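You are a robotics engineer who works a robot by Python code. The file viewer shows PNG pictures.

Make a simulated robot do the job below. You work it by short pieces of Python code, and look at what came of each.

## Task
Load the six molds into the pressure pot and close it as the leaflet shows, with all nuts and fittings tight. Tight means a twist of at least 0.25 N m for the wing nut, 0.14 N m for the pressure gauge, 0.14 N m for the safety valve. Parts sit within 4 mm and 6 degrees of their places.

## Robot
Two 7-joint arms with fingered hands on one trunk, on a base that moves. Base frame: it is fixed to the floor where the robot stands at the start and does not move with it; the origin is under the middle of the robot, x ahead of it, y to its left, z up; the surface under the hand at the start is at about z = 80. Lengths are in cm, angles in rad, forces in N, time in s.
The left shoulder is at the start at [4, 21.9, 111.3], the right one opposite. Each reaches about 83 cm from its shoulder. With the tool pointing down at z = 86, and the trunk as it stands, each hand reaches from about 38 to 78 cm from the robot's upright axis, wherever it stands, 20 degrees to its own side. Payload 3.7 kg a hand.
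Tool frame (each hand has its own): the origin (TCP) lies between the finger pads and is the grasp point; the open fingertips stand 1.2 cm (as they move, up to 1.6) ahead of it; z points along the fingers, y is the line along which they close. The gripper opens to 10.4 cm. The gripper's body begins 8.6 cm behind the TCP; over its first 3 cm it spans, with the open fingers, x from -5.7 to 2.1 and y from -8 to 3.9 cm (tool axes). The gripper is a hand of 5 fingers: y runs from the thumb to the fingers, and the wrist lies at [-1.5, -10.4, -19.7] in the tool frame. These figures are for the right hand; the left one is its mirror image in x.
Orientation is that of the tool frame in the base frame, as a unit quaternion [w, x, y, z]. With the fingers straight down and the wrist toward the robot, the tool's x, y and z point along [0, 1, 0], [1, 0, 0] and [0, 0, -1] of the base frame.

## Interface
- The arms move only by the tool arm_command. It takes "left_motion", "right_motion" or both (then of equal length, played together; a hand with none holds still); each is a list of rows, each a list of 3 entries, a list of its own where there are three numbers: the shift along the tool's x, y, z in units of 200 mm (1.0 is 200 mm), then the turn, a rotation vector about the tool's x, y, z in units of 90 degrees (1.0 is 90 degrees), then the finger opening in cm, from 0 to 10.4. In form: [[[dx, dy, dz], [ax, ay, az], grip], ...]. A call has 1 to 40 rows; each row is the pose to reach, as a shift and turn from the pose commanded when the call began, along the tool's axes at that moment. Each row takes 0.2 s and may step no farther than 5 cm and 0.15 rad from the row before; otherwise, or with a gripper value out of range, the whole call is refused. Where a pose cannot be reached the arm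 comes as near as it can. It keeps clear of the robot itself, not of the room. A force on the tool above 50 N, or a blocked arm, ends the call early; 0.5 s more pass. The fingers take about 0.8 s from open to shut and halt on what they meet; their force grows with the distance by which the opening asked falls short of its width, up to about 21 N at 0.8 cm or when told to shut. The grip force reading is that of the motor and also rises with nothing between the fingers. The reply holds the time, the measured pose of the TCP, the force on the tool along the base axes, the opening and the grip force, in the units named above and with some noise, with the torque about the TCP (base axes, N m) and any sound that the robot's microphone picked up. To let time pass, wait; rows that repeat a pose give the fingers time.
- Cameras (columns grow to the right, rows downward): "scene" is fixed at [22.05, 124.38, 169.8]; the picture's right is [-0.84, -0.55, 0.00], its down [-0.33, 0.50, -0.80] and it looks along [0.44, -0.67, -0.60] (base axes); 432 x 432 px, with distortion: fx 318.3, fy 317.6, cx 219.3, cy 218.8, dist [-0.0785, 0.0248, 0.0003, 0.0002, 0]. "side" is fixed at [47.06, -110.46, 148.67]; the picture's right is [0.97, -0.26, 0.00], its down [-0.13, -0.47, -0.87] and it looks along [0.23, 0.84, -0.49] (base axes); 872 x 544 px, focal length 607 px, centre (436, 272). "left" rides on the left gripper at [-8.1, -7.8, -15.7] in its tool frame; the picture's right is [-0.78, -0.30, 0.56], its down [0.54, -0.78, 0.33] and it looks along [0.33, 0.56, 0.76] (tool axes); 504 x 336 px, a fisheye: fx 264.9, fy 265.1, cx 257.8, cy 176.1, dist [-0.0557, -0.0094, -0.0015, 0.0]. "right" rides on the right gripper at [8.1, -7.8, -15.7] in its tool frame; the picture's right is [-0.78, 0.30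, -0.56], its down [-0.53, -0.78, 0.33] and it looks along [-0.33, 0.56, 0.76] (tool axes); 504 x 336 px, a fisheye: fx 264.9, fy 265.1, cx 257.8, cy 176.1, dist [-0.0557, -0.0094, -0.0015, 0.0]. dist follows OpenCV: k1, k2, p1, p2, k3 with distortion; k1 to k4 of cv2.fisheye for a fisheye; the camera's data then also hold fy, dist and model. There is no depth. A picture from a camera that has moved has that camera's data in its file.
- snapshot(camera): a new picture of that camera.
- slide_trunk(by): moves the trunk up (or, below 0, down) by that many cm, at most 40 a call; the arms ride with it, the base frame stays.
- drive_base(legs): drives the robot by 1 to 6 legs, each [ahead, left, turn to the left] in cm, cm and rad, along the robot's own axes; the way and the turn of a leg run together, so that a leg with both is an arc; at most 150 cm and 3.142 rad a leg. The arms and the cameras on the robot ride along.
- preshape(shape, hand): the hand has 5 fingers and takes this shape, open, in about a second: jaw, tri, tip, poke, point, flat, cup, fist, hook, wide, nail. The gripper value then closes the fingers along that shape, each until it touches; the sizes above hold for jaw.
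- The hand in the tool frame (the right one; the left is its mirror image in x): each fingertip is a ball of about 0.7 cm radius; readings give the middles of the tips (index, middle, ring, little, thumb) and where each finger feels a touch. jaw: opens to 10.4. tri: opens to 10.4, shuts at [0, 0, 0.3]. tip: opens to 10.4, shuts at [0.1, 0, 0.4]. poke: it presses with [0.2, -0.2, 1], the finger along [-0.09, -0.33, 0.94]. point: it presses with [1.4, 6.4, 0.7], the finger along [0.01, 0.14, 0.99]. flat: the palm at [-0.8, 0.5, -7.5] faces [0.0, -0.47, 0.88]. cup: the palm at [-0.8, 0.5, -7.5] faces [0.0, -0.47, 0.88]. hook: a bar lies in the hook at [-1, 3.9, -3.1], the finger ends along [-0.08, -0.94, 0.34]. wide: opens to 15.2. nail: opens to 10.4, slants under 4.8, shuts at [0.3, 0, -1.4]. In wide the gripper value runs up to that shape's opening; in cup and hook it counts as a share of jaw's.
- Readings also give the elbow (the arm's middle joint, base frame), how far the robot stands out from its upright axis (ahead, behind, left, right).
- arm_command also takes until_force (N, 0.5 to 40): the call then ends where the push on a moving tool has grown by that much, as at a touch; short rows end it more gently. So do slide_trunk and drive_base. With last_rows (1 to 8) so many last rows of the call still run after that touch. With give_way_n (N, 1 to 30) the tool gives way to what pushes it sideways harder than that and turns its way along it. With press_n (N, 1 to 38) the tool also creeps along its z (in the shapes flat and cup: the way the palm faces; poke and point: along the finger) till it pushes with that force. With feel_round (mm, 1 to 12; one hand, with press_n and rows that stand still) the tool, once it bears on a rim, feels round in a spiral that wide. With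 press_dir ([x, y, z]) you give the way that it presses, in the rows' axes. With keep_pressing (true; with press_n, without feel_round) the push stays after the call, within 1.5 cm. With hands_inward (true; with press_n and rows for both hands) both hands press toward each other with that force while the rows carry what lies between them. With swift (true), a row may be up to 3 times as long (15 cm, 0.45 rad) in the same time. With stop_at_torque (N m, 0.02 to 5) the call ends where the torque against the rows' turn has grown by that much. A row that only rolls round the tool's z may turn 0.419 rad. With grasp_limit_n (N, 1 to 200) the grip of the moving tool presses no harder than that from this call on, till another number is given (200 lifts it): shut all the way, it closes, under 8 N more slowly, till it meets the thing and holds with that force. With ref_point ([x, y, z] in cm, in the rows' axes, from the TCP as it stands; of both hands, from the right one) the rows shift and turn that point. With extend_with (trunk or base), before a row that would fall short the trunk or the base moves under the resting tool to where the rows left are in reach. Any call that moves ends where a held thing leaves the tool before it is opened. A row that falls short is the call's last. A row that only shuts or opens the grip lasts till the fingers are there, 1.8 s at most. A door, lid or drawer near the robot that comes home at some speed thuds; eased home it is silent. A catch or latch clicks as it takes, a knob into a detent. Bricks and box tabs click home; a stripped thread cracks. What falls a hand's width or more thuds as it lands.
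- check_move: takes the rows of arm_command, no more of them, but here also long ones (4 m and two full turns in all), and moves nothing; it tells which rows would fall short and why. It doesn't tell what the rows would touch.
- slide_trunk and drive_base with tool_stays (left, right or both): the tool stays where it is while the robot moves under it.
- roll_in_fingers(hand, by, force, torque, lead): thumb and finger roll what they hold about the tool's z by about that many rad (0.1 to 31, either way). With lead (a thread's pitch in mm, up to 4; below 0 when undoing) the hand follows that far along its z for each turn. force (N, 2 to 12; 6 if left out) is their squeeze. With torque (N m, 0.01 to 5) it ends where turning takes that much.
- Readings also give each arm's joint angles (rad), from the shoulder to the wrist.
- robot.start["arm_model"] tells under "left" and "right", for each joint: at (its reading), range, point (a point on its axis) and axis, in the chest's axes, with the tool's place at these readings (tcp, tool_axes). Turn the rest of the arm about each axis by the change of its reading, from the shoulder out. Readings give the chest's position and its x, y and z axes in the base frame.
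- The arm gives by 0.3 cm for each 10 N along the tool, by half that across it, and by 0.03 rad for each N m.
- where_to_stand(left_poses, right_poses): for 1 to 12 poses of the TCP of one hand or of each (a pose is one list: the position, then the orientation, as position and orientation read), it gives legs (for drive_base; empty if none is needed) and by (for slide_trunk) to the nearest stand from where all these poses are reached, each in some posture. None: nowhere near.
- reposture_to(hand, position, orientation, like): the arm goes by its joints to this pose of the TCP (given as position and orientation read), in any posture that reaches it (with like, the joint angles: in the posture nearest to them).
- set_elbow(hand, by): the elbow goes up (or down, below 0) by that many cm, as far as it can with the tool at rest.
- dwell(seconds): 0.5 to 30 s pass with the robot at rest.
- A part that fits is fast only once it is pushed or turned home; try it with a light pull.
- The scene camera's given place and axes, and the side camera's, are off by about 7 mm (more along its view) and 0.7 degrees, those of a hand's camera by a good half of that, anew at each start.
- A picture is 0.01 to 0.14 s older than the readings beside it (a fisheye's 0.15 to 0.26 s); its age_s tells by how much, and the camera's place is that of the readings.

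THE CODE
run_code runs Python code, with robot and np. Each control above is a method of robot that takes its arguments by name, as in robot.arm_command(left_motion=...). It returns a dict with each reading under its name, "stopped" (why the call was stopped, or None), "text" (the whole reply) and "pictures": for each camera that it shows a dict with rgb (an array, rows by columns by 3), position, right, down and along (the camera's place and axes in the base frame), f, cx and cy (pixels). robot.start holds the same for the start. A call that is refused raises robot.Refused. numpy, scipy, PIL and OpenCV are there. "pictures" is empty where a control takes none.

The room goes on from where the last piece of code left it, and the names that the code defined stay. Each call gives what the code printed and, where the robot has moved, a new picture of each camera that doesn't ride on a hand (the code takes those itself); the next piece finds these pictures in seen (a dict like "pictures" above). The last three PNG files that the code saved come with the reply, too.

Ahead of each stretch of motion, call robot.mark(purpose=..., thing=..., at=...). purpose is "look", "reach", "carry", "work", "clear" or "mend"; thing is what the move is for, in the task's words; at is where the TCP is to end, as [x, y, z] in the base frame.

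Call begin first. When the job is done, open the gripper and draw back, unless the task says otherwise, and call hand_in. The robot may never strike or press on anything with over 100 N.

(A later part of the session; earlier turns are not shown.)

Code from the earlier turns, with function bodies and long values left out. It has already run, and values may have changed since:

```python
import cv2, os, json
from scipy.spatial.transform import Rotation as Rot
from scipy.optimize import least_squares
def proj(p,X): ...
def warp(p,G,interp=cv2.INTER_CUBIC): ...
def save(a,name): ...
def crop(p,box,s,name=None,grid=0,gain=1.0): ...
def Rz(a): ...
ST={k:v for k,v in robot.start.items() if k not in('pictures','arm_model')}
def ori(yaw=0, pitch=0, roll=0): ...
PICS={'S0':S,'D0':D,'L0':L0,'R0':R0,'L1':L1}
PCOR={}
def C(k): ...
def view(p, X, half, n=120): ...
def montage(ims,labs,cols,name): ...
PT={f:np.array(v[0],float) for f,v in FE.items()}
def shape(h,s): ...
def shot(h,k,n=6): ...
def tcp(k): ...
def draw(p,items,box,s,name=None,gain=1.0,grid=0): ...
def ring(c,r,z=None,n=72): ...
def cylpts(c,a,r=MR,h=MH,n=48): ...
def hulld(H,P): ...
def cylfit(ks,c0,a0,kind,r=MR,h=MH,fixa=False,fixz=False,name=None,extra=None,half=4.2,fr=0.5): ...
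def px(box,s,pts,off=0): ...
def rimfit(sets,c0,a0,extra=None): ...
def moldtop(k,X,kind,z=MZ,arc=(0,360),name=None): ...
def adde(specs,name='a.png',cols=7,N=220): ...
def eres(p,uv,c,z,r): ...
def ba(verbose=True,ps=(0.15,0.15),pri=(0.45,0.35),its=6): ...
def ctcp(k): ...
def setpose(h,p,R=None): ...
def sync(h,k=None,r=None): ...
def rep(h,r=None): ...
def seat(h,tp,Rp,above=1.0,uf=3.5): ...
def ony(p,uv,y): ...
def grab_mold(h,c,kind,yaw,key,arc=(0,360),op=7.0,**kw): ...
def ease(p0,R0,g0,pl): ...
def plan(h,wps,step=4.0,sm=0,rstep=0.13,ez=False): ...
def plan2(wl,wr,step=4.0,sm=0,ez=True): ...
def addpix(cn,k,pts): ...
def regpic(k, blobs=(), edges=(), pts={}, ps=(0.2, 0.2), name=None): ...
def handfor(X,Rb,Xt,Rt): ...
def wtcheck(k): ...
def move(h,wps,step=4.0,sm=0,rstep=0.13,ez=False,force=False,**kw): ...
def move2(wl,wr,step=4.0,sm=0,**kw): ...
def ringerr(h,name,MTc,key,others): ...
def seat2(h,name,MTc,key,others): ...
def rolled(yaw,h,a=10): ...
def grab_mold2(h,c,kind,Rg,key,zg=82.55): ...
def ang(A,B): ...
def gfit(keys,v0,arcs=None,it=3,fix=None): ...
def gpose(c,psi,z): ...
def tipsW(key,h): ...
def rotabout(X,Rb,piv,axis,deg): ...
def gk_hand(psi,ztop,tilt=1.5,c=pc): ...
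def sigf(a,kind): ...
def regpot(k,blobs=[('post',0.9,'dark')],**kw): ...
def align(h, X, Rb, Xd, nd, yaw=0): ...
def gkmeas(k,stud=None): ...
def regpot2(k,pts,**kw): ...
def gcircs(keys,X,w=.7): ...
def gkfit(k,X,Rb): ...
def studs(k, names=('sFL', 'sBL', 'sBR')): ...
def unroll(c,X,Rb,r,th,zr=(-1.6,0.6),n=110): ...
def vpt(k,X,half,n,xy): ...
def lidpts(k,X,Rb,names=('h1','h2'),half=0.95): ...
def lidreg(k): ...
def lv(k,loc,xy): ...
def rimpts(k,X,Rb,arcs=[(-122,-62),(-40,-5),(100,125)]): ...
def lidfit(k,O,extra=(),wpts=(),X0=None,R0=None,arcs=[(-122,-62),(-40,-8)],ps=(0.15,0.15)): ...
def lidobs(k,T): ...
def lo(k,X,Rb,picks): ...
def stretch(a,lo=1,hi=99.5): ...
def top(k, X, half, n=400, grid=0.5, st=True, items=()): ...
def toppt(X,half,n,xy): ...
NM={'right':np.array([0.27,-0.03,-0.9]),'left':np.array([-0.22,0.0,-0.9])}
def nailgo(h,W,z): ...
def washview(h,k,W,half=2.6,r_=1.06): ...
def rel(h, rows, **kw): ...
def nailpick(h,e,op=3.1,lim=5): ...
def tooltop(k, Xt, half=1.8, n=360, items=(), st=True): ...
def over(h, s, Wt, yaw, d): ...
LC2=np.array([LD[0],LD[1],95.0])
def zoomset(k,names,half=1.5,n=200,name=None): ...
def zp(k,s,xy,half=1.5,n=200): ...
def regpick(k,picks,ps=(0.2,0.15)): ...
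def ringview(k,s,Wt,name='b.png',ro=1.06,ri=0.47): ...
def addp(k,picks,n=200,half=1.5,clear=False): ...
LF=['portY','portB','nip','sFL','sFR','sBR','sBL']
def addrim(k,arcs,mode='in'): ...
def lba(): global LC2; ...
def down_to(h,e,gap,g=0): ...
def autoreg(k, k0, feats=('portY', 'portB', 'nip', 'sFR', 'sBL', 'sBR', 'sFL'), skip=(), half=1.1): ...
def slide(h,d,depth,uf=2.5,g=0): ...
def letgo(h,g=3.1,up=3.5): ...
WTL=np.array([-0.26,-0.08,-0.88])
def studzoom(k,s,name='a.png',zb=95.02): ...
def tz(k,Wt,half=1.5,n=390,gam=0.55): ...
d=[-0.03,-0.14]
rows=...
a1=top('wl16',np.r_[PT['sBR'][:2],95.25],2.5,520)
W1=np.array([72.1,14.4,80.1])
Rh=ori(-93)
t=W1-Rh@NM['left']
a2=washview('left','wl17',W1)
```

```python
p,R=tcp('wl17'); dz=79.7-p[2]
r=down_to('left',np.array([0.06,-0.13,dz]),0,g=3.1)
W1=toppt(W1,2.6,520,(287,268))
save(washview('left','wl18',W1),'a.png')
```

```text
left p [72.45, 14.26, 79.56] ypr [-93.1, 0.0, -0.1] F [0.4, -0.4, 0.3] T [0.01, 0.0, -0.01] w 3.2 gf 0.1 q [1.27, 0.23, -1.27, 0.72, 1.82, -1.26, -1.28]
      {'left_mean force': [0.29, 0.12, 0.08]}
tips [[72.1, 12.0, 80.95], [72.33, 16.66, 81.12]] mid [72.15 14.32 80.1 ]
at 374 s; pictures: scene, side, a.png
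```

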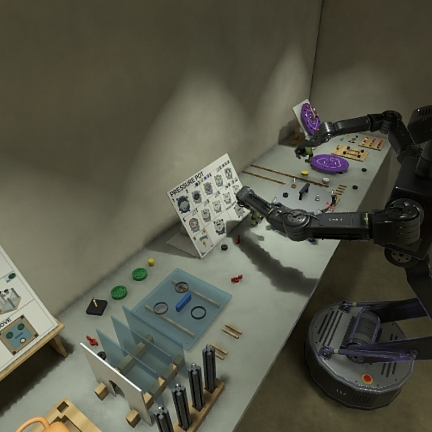

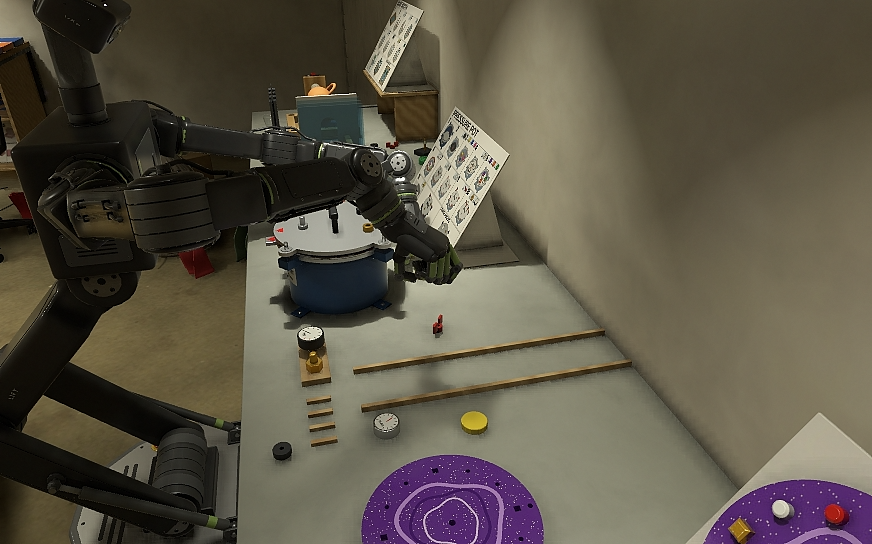

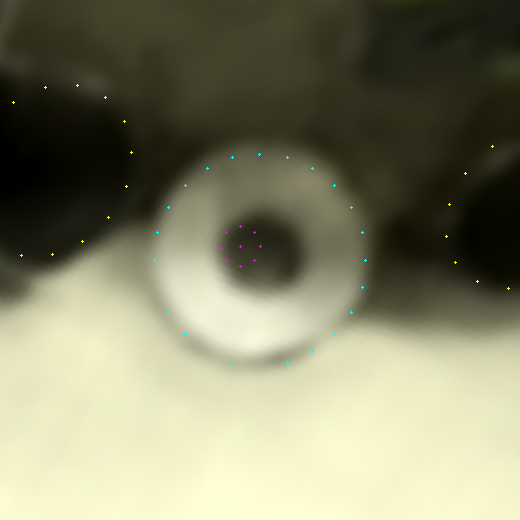

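```python
r=nailpick('left',[-0.04,-0.1])
shot('left','wl19',8); a1=tz('wl19',WTL)
t,Rh=over('left','sBL',WTL,-75,2.4)
robot.mark(purpose='carry',thing='washer',at=[float(t[0]),float(t[1]),94.4])
assert ST['left_grip_width']>1.1
r=move('left',[([72.7,14.8,88],None,None),([72.9,15,96],None,None),([71.5,15.3,100.5],ori(-88),None),([67,15.7,101],ori(-78),None),(t,Rh,None)],step=3.5,sm=1,ez=True)
shot('left','wl20',10)
its=[(ring(LC2,12.05,n=100),(0,255,255))]+[(PT[s],(0,255,0)) for s in LF]
draw(C('wl20'),its,np.array((164,0,504,300)),3,'b.png')
save(np.concatenate([zoomset('wl20',LF,n=180),np.pad(np.concatenate([a1,tz('wl20',WTL)],1),((0,0),(0,480),(0,0)))],0),'a.png')
```

```text
left p [72.37, 14.12, 79.34] ypr [-93.3, 0.2, -0.1] F [-1.0, -0.8, 2.7] T [-0.04, 0.03, -0.03] w 3.23 gf 0.1 q [1.26, 0.22, -1.26, 0.71, 1.82, -1.26, -1.29]
      {'left_mean force': [-0.29, -0.39, 1.61], 'left_touch': [[-0.5, 1.92, -0.7], None, None, None, None]}
clock: 375.0
left p [72.34, 14.18, 79.41] ypr [-93.1, 0.1, -0.1] F [0.2, -0.8, 2.3] T [-0.02, 0.04, -0.02] w 1.33 gf 5.0 q [1.26, 0.23, -1.26, 0.72, 1.82, -1.26, -1.28]
      {'left_mean force': [0.02, -0.46, 3.26], 'left_touch': [[-0.41, 0.77, -0.65], None, None, None, [0.01, -1.28, -0.67]]}
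left p [72.27, 14.33, 82.16] ypr [-93.1, 0.1, -0.1] F [0.0, 0.5, -0.9] T [0.01, 0.0, 0.0] w 1.34 gf 2.9 q [1.3, 0.26, -1.25, 0.78, 1.81, -1.3, -1.23]
      {'left_touch': [[-0.27, 0.93, -0.71], None, None, None, [-0.11, -1.19, -0.67]]}
left p [65.43, 15.32, 98.47] ypr [-75.1, -0.0, -0.2] F [-0.2, 0.3, -0.2] T [0.02, -0.03, 0.07] w 1.33 gf 3.0 q [1.5, 0.58, -1.22, 1.49, 1.74, -1.28, -0.41]
      {'left_touch': [[0.09, 0.8, -0.7], None, None, None, [-0.07, -1.23, -0.59]]}
at 380 s; pictures: scene, side, b.png, a.png
```

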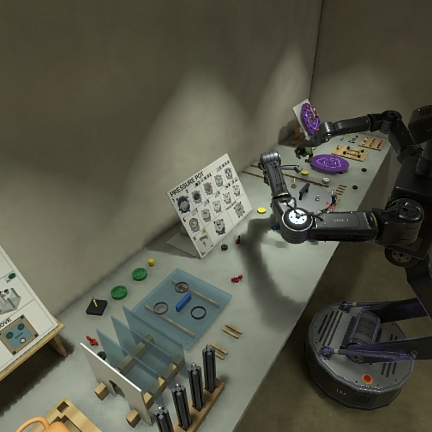

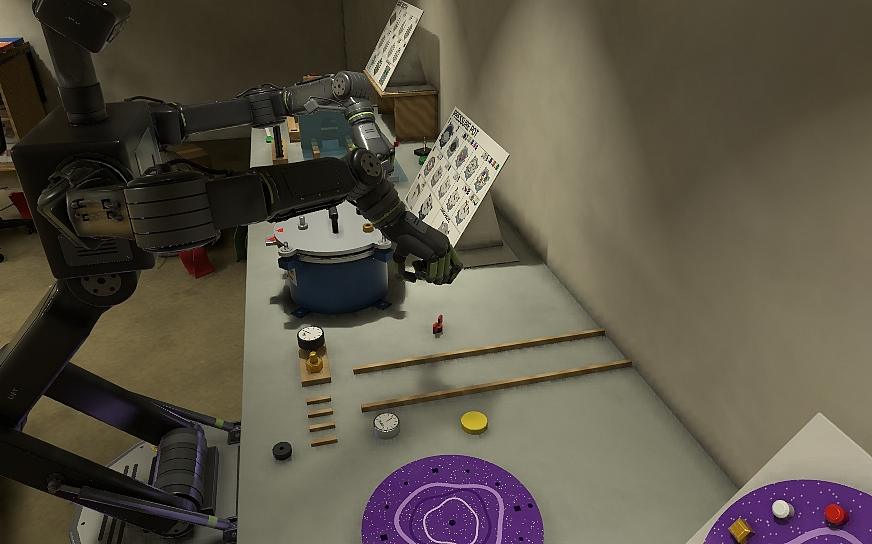

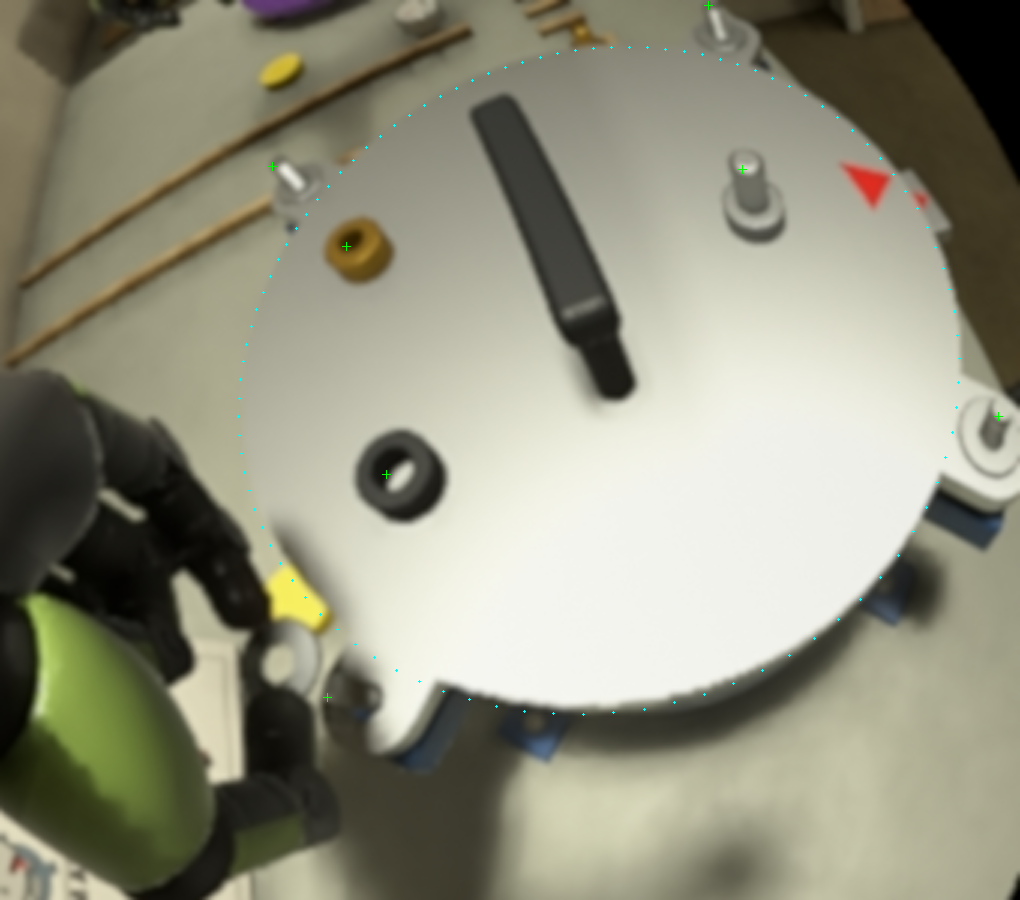

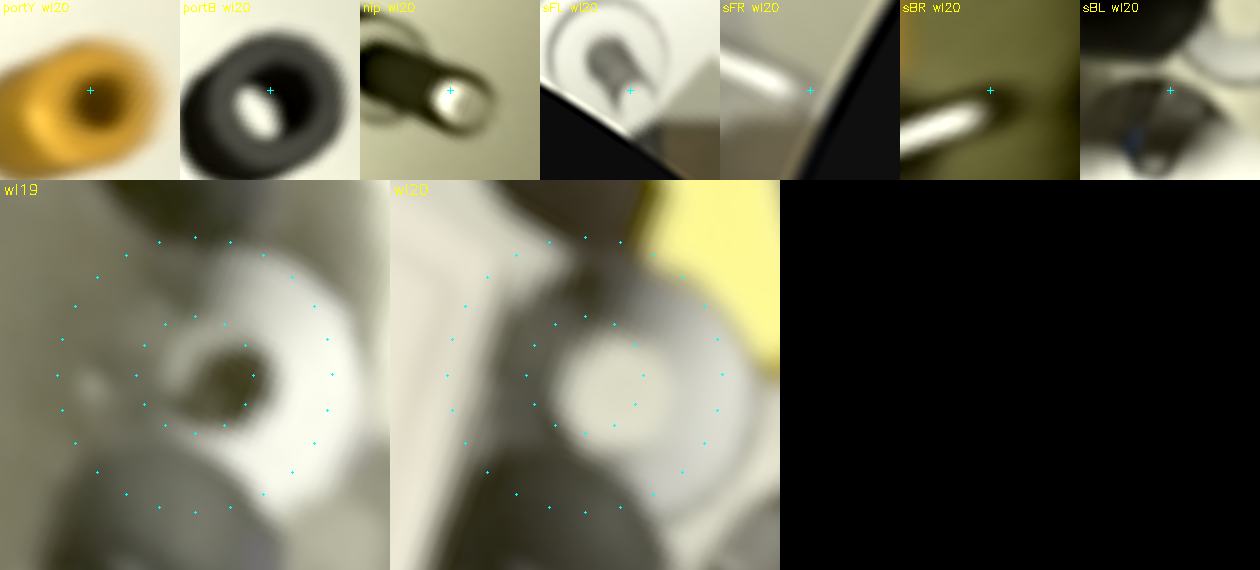

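```python
addp('wl20',{'portY':(100,100),'portB':(95,99),'nip':(100,101),'sFL':(97,102),'sBR':(100,106)},n=180)
addrim('wl20',[(62,120),(20,38)]); lba()
WTL=np.array([-0.39,-0.12,-0.78]); e=ringview('wl20','sBL',WTL); studzoom('wl20','sBL'); print(PCOR['wl20'])
```

```text
wl20 11 [-0.19 -0.13  0.  ]
{'portY': [62.61, 1.01, 96.26], 'portB': [62.76, 9.95, 96.23], 'nip': [50.05, 5.7, 97.47], 'sFL': [46.52, 14.56, 96.72], 'sFR': [46.22, -3.25, 96.72], 'sBR': [64.69, -4.82, 96.72], 'sBL': [65.05, 15.62, 96.71]} [56.18  5.6  95.02]
[]
stud minus ring centre [-0.01  0.21 -2.55]
[-0.08984425  0.13387077  0.02625066  0.07878127  0.07210975 -0.01557264]
at 380 s; pictures: b.png, a.png
```

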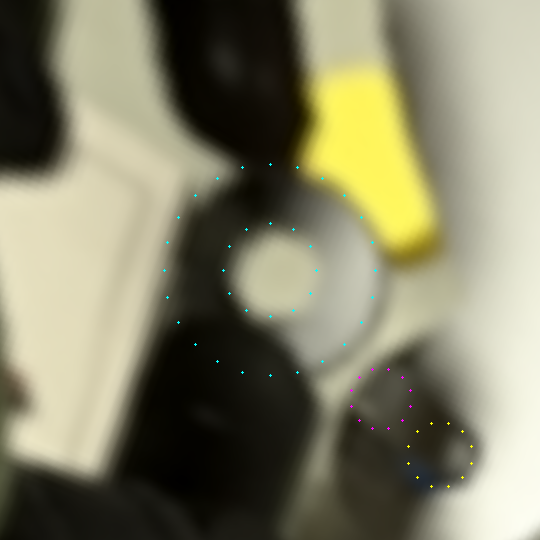

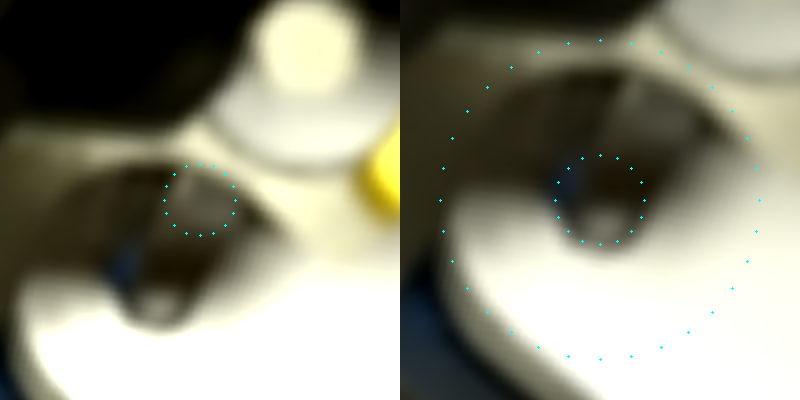

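```python
PT['sBL'][:2]+=[-0.05,-0.06]; e=e+np.array([-0.05,-0.06,0])
r=down_to('left',e,0.22+0.3)
shot('left','wl21',12); autoreg('wl21','wl20',skip=('sBL',)); e=ringview('wl21','sBL',WTL); save(tz('wl21',WTL),'a.png')
```

```text
left p [65.36, 15.44, 96.48] ypr [-75.1, -0.0, -0.2] F [0.1, 0.3, -1.2] T [0.04, -0.02, 0.03] w 1.33 gf 3.0 q [1.47, 0.6, -1.25, 1.51, 1.73, -1.24, -0.42]
      {'left_mean force': [-0.18, -0.09, -0.05], 'left_touch': [[0.09, 0.76, -0.64], None, None, None, [-0.04, -1.13, -0.62]]}
wl21 pcor [-0.06, 0.04, 0.03, 0.03, 0.01, -0.02] {'portY': 0.4, 'portB': 0.4, 'nip': 0.2} true tcp [65.39, 15.49, 96.43]
stud minus ring centre [ 0.01  0.06 -0.5 ]
at 381 s; pictures: scene, side, b.png, a.png
```

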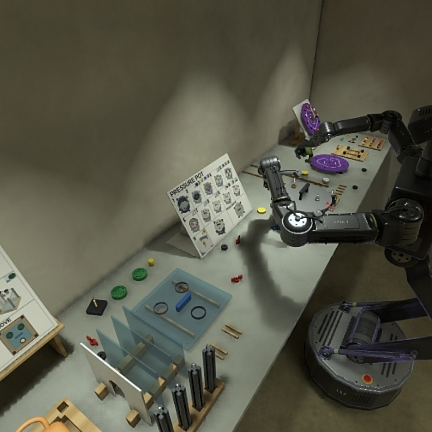

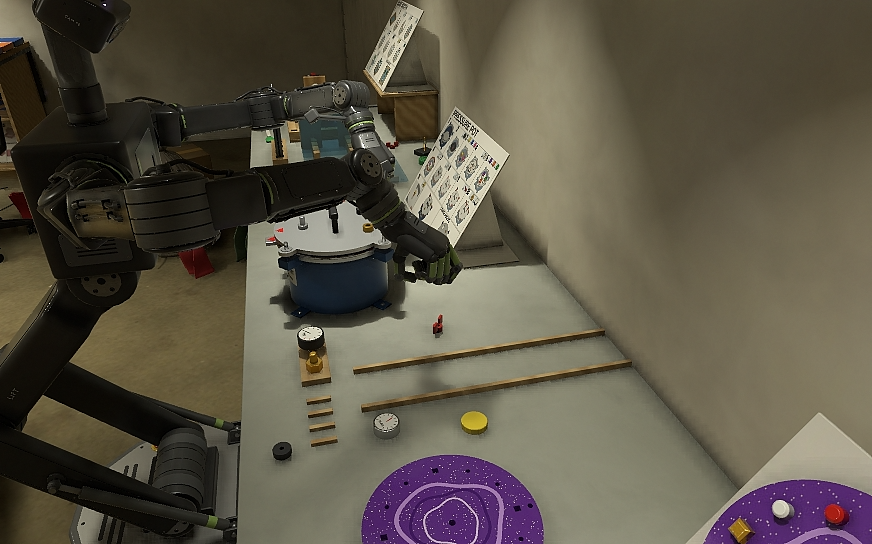

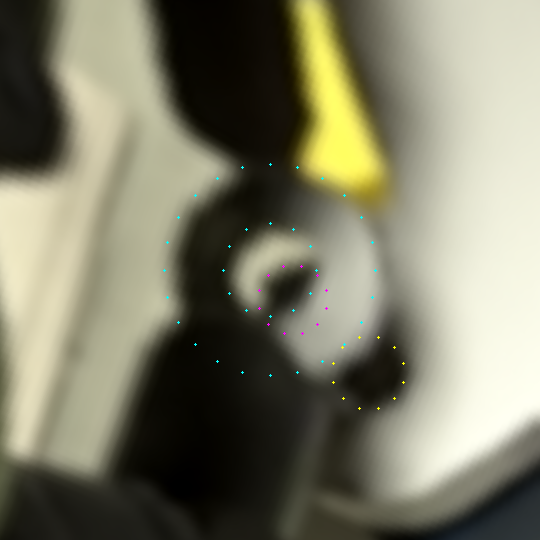

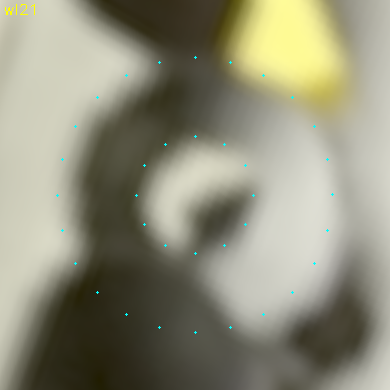

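```python
r=slide('left',[-0.03,0.04],1.95)
shot('left','wl22',8); save(tz('wl22',WTL),'a.png')
```

```text
left p [65.29, 15.58, 94.61] ypr [-75.0, -0.0, -0.2] F [1.0, 0.9, 1.9] T [0.02, 0.0, -0.01] w 1.37 gf 3.3 q [1.43, 0.6, -1.25, 1.52, 1.7, -1.21, -0.43]
      {'left_touch': [[0.12, 0.9, -0.75], None, None, None, [-0.03, -1.2, -0.73]]}
at 384 s; pictures: scene, side, a.png
```

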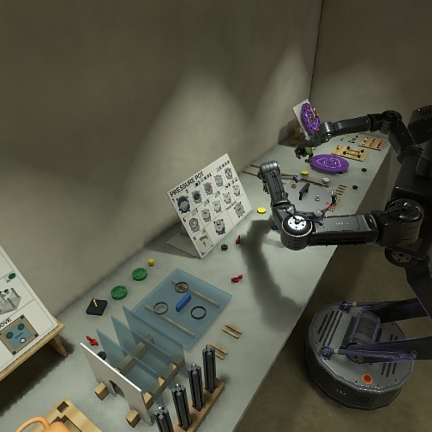

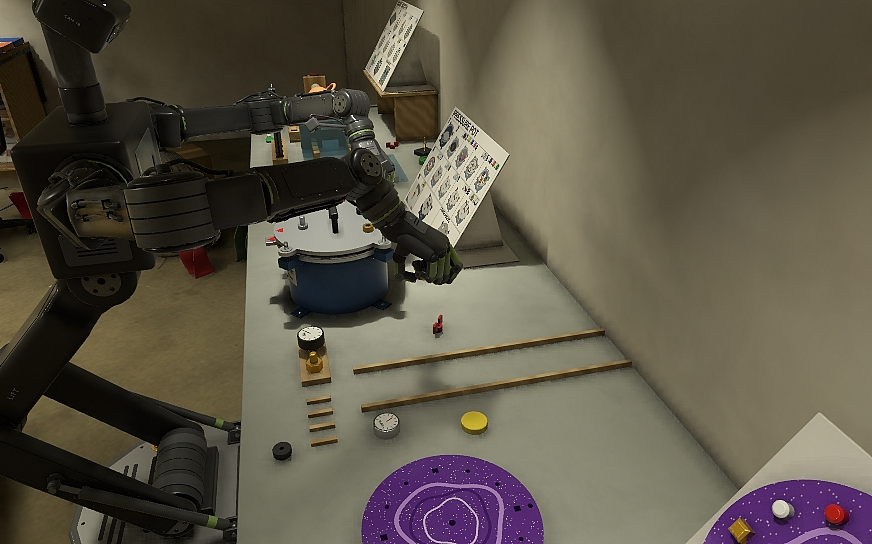

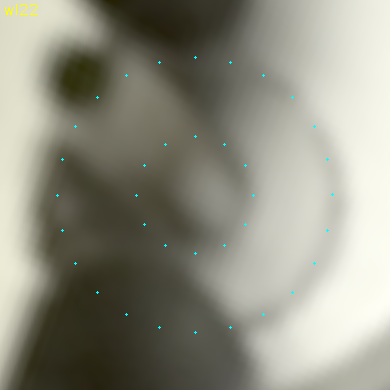

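```python
robot.mark(purpose='clear',thing='washer',at=[65.3,15.6,99.0])
r=letgo('left',up=4.5); shot('left','wl23',8)
save(np.concatenate([top('wl23',np.r_[PT[s][:2],95.25],2.5,300) for s in ('sBL','sFL','sBR','sFR')],1),'b.png')
ims=[];labs=[]
for n,X,ks in [('nB',[73,32.5,81],['ld1','ld2','ld4','ld0','wl8','ld0c']),('nC',[61.8,51.5,81],['wl1','wl2','wl3','ld0','L6','ld0c']),('nA',[73.5,-15,81],['rw0','wl11','ld8','gr1b','gk0','wr8s'])]:
    for k in ks:
        a,G_=view(C(k),X,3.0,200); ims.append(stretch(a) if a.max()>a.min()+5 else a); labs.append(n+k)
montage(ims,labs,6,'a.png')
```

```text
left p [65.26, 15.46, 99.0] ypr [-75.1, -0.0, -0.2] F [0.2, 0.0, 0.2] T [0.02, 0.0, -0.01] w 3.12 gf 0.1 q [1.5, 0.58, -1.22, 1.49, 1.74, -1.29, -0.41]
at 386 s; pictures: scene, side, b.png, a.png
```

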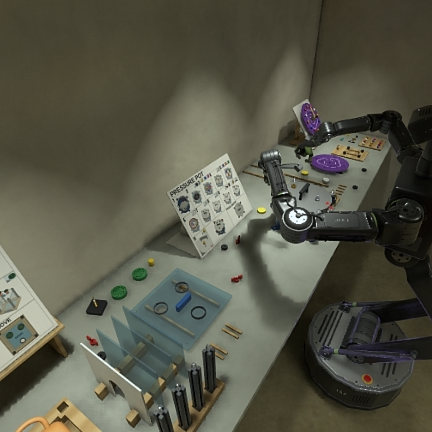

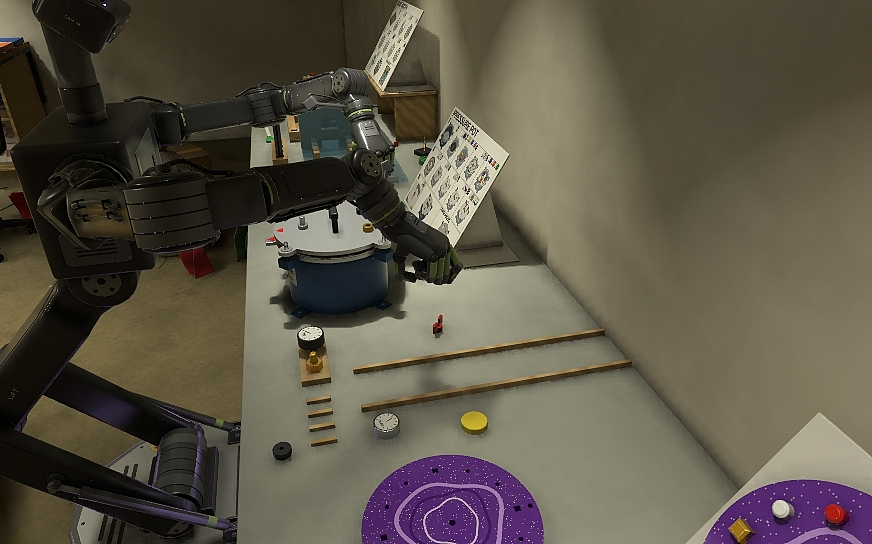

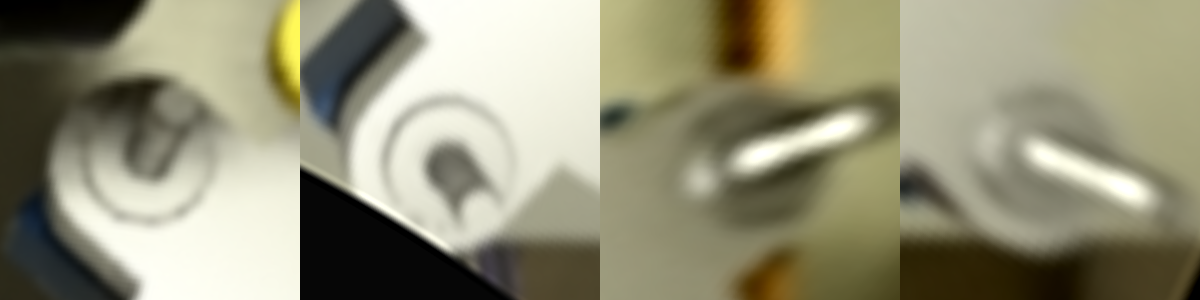

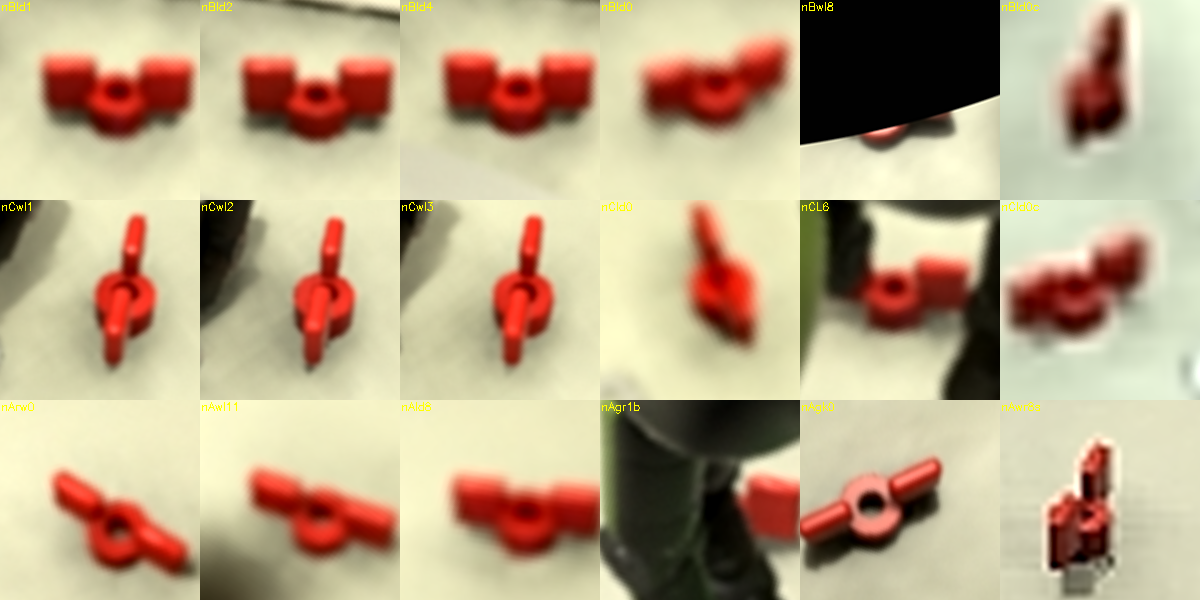

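```python
from scipy.ndimage import gaussian_filter
ND=dict(rh=0.85,hh=1.0,r0=0.7,r1=2.2,z0=0.3,z1=2.1,t=0.5,ri=0.4)
def nutparts(D):
    t=np.linspace(0,2*np.pi,24,endpoint=False); cyl=np.r_[np.c_[D['rh']*np.cos(t),D['rh']*np.sin(t),0*t],np.c_[D['rh']*np.cos(t),D['rh']*np.sin(t),0*t+D['hh']]]
    w=np.array([[x,y,z] for x in (D['r0'],D['r1']) for y in (-D['t']/2,D['t']/2) for z in (D['z0'],D['z1'])])
    return [cyl,w,w*[-1,1,1]]
def redmap(k,box):
    p=PICS[k]; a=(p['f32'] if 'f32' in p else p['rgb'].astype(np.float32))[box[1]:box[3],box[0]:box[2]]
    s=(a[...,0]-0.5*(a[...,1]+a[...,2]))/(a[...,0]+8); return np.clip((s-0.08)/0.55,0,1)
def silh(c,parts,X,Rb,box,S=6,sig=0.8):
    H,W=box[3]-box[1],box[2]-box[0]; m=np.zeros((H*S,W*S),np.uint8)
    for P in parts:
        uv=(proj(c,X+P@Rb.T)-box[:2]+0.5)*S-0.5; cv2.fillConvexPoly(m,cv2.convexHull(np.round(uv*16).astype(np.int32)),255,cv2.LINE_AA,4)
    m=cv2.resize(m.astype(np.float32)/255,(W,H),interpolation=cv2.INTER_AREA); return gaussian_filter(m,sig)
def nbox(k,X,r=3.2):
    c=C(k); uv=proj(c,X+np.array([[x,y,z] for x in(-r,r) for y in(-r,r) for z in(0,2.2)])); H,W=PICS[k]['rgb'].shape[:2]
    return np.array([max(0,uv[:,0].min()),max(0,uv[:,1].min()),min(W,uv[:,0].max()),min(H,uv[:,1].max())]).astype(int)
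def nutfit(keys,X,yaw,free=(0,1,5),dims=(),R0=None,name=None,prior=None):
    global ND
    X=np.array(X,float); R0=Rz(yaw) if R0 is None else R0; B={k:nbox(k,X) for k in keys}; M={k:redmap(k,B[k]) for k in keys}; Cs={k:C(k) for k in keys}; free=list(free)
    def un(v):
        u=np.zeros(6); u[free]=v[:len(free)]; D=dict(ND)
        for n,x in zip(dims,v[len(free):]): D[n]=ND[n]+x
        return X+u[:3],Rot.from_rotvec(u[3:]*0.5).as_matrix()@R0,D,u
    def f(v,sig):
        Xn,Rn,D,u=un(v); parts=nutparts(D)
        o=[(gaussian_filter(silh(Cs[k],parts,Xn,Rn,B[k])-M[k],sig)).ravel() for k in keys]
        if prior is not None: o.append(u/np.array(prior)*0.3)
        return np.concatenate(o)
    v=np.zeros(len(free)+len(dims))
    for sig in (2.5,1.0,0.01):
        def J(v):
            return np.array([(f(v+np.eye(len(v))[i]*0.03,sig)-f(v-np.eye(len(v))[i]*0.03,sig))/0.06 for i in range(len(v))]).T
        v=least_squares(lambda v:f(v,sig),v,jac=J,max_nfev=15,loss='soft_l1',f_scale=0.3).x
    Xn,Rn,D,u=un(v); print('nut',np.round(Xn,2),'zyx',np.round(Rot.from_matrix(Rn).as_euler('ZYX',degrees=True),1),{n:round(D[n],2) for n in dims},'rms',round(float(np.sqrt(np.mean(f(v,0.01)**2))),3))
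    if name:
        ims=[]
        for k in keys:
            b=B[k]; S=max(2,int(300/max(b[2]-b[0],b[3]-b[1]))); a=crop(PICS[k],tuple(b),S,None,gain=1.3)
            for P in nutparts(D): cv2.polylines(a,[cv2.convexHull(np.round((proj(Cs[k],Xn+P@Rn.T)-b[:2]+0.5)*S-0.5).astype(np.int32))],True,(0,255,255),1)
            o=np.zeros((300,300,3),np.uint8); o[:min(300,a.shape[0]),:min(300,a.shape[1])]=a[:300,:300]; ims.append(o)
        montage(ims,keys,4,name)
    return Xn,Rn,D
XA,RA,D=nutfit(['rw0','wl11','ld8','gk0','wr8s'],[72.9,-15.3,79.9],60,dims=('rh','hh','r0','r1','z0','z1','t'),name='a.png')
XB,RB,D2=nutfit(['ld1','ld2','ld4','ld0','ld0c'],[73,32.2,79.9],-75,dims=('rh','hh','r0','r1','z0','z1','t'),name='b.png')
XC,RC,D3=nutfit(['wl1','wl2','wl3','ld0','ld0c'],[61.8,51.3,79.9],55,dims=('rh','hh','r0','r1','z0','z1','t'),name='c.png')
```

```text
nut [ 72.77 -15.55  79.9 ] zyx [55.8  0.   0. ] {'rh': np.float64(0.98), 'hh': np.float64(0.19), 'r0': np.float64(0.08), 'r1': np.float64(2.19), 'z0': np.float64(0.48), 'z1': np.float64(2.12), 't': np.float64(0.45)} rms 0.089
nut [73.71 32.11 79.9 ] zyx [-77.5   0.    0. ] {'rh': np.float64(0.95), 'hh': np.float64(0.87), 'r0': np.float64(0.66), 'r1': np.float64(2.2), 'z0': np.float64(0.15), 'z1': np.float64(2.22), 't': np.float64(-0.03)} rms 0.062
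nut [62.58 51.47 79.9 ] zyx [58.3  0.   0. ] {'rh': np.float64(0.9), 'hh': np.float64(1.13), 'r0': np.float64(0.72), 'r1': np.float64(2.2), 'z0': np.float64(0.62), 'z1': np.float64(2.22), 't': np.float64(-0.48)} rms 0.049
at 386 s; pictures: a.png, b.png, c.png
```

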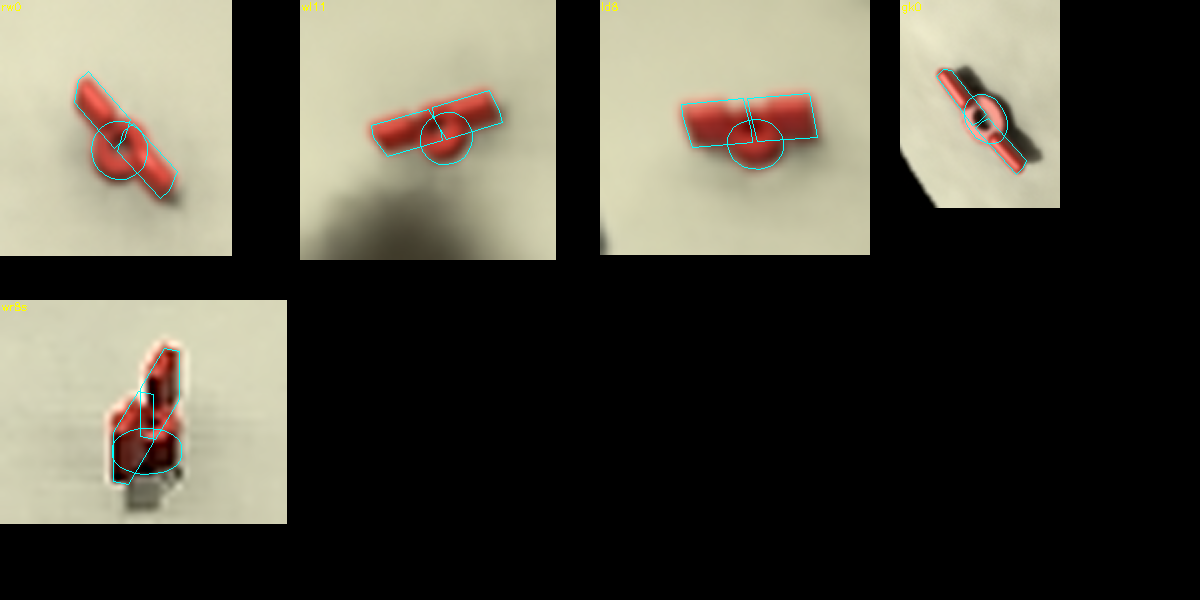

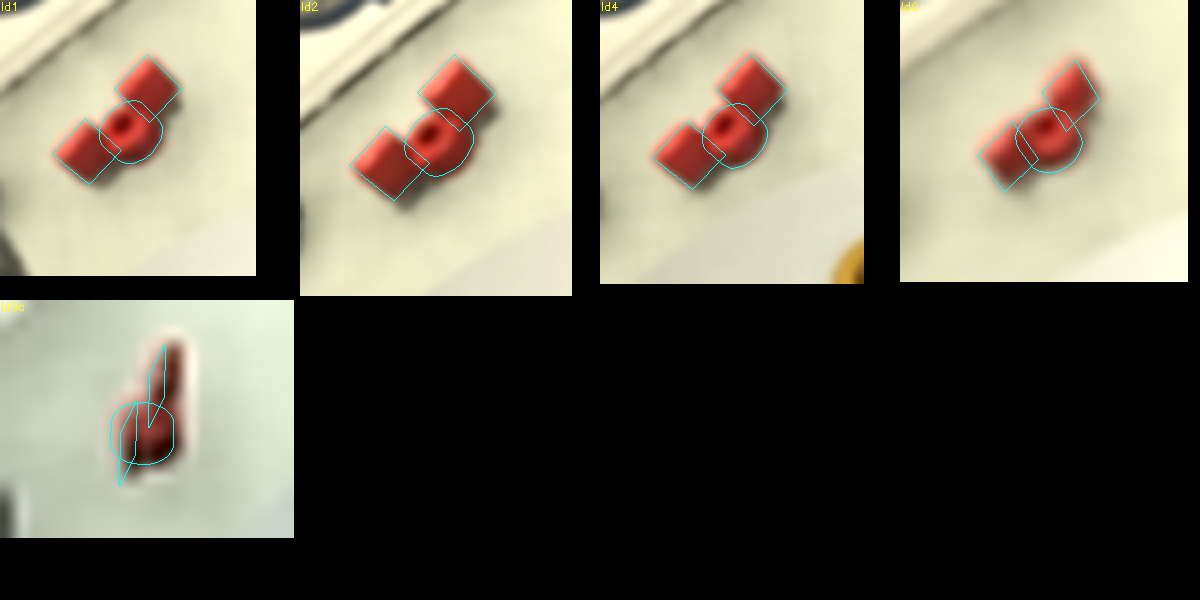

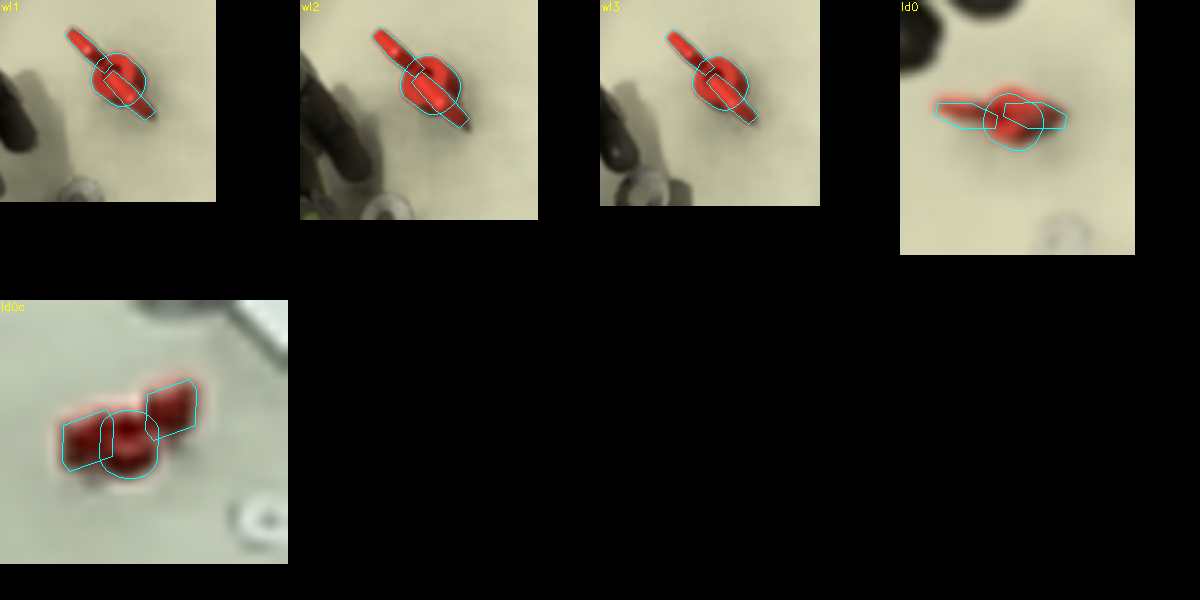

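```python
ND.update(rh=0.9,hh=1.0,r0=0.68,r1=2.2,z0=0.35,z1=2.2,t=0.48)
robot.mark(purpose='reach',thing='wing nut',at=[72.8,-15.55,81.0])
r=move2([([68,23,100],ori(-40),3.1),([72.5,32,93],ori(10),3.1)],[([71,-20,95],ori(-30),3.2),([72.8,-16,90],ori(-34),3.2)],step=4,sm=2)
shape('right','tip'); shape('left','tip')
r=move('right',[([72.77,-15.55,84.6],ori(-34),3.0)],step=1.2,ez=True)
shot('right','na0',8); print(ST['right_fingertips'])
XA,RA,_=nutfit(['na0'],XA,56,name='a.png'); crop(PICS['na0'],(60,20,400,300),3,'b.png')
```

```text
left p [72.74, 32.08, 93.08] ypr [9.8, 0.3, -0.0] F [0.3, -0.6, -0.2] T [0.02, 0.02, 0.02] w 3.12 gf 0.1 q [1.5, 0.8, -1.41, 1.64, 0.97, -1.34, 1.05]
right p [72.73, -16.06, 90.13] ypr [-33.9, 0.1, -0.0] F [-0.8, 0.5, 0.6] T [0.0, 0.05, -0.01] w 3.18 gf 0.0 q [1.88, 0.64, -2.08, 1.57, -2.0, 1.23, -1.51]
tip 9.41 [[0.0, 5.52, 0.44], [-0.92, -0.47, -4.67], [-2.45, -0.86, -5.54], [-3.71, -0.83, -6.22], [0.15, -5.91, 0.24]]
tip 9.63 [[-0.15, 5.78, 0.35], [0.83, -0.31, -4.7], [2.56, -0.68, -5.59], [3.61, -0.79, -6.27], [-0.12, -5.84, 0.22]]
right p [72.79, -15.55, 84.51] ypr [-34.4, -0.0, -0.1] F [-0.8, -0.4, 0.2] T [0.02, 0.03, -0.02] w 2.87 gf 0.2 q [1.77, 0.61, -2.1, 1.54, -2.09, 1.18, -1.41]
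[[0.1, 2.22, 0.37], [-0.92, -0.47, -4.67], [-2.48, -0.68, -5.63], [-3.58, -0.86, -6.19], [0.04, -2.36, 0.32]]
nut [ 72.74 -15.79  79.9 ] zyx [56.1  0.   0. ] {} rms 0.11
at 394 s; pictures: scene, side, a.png, b.png
```

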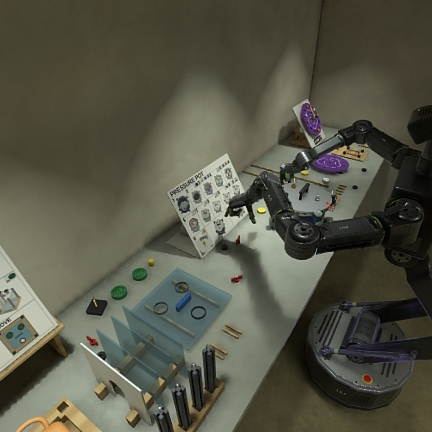

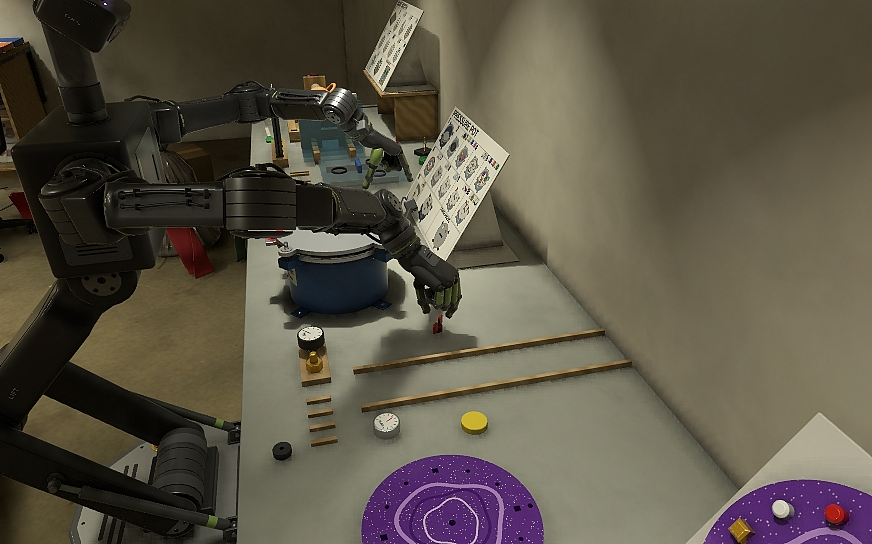

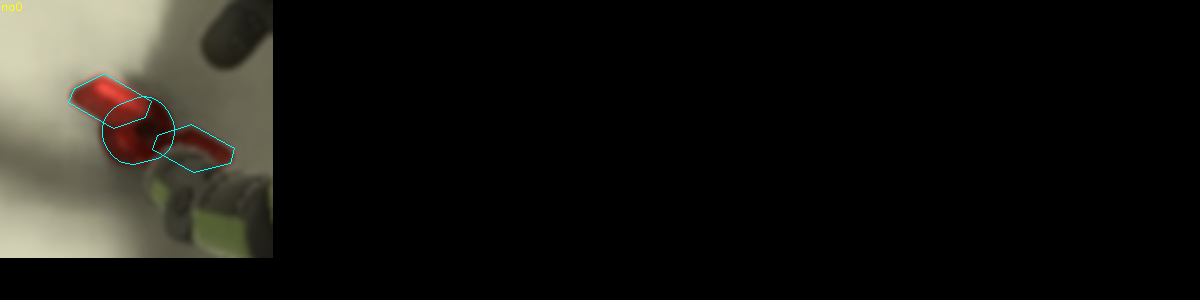

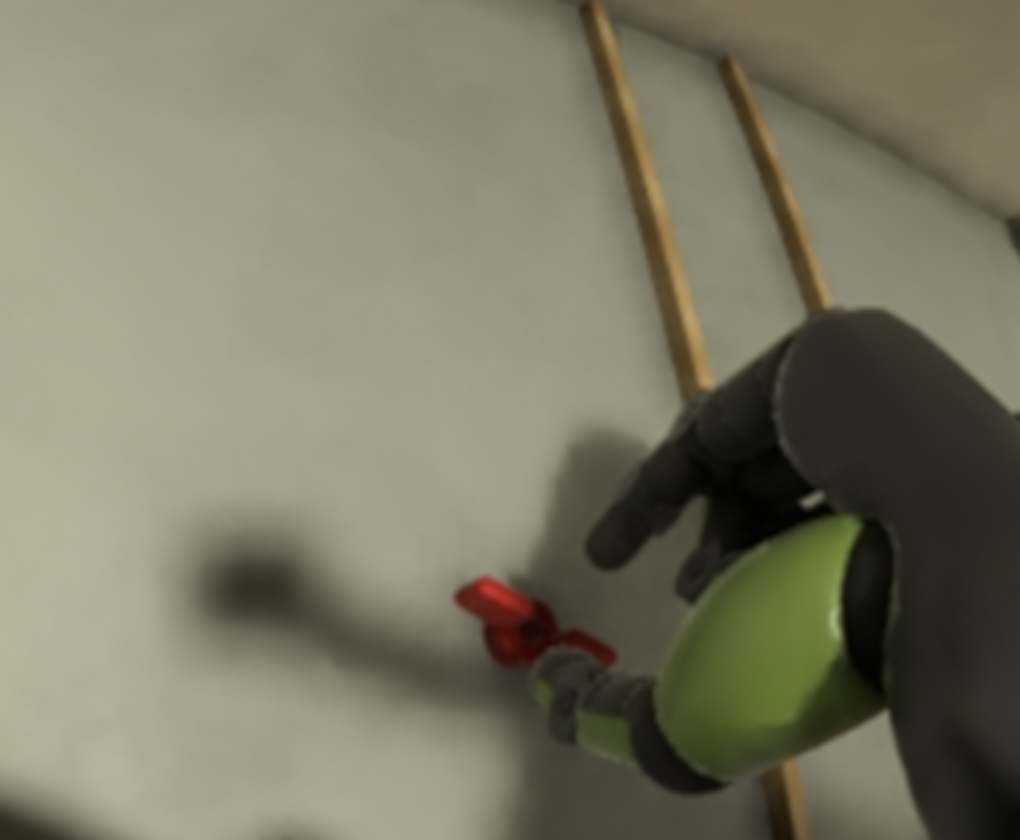

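```python
TM={'right':np.array([0.07,-0.03,0.35]),'left':np.array([-0.1,0.08,0.33])}
p,R=tcp('na0'); e=XA-(p+R@TM['right']); e[2]=81.1-p[2]; print(e)
dz=e[2]
r=rel('right',[([e[0]*.5,e[1]*.5,dz*.25],0,3.0),([e[0],e[1],dz*.5],0,3.0),([e[0],e[1],dz*.7],0,3.0),([e[0],e[1],dz*.88],0,3.0),([e[0],e[1],dz],0,3.0),([e[0],e[1],dz],0,3.0),([e[0],e[1],dz],0,3.0)],until_force=4)
shot('right','na1',8)
XA,RA,_=nutfit(['na1'],XA,56,name='a.png'); p,R=tcp('na1'); print('hub in tool',R.T@(XA+[0,0,.7]-p))
```

```text
[-0.0815112  -0.31964485 -3.45129713]
right p [72.69, -15.83, 81.24] ypr [-34.3, 0.1, -0.1] F [-0.8, 0.4, 2.1] T [0.06, 0.06, -0.03] w 3.24 gf 5.0 q [1.7, 0.6, -2.12, 1.51, -2.14, 1.13, -1.38]
      {'right_mean force': [0.37, 0.15, 2.21], 'right_touch': [[0.31, 2.35, 1.25], None, None, None, [0.43, -2.73, 1.2]]}
nut [ 72.74 -15.82  79.9 ] zyx [55.4  0.   0. ] {} rms 0.097
hub in tool [-0.04158478  0.00951276  0.59008508]
at 397 s; pictures: scene, side, a.png
```

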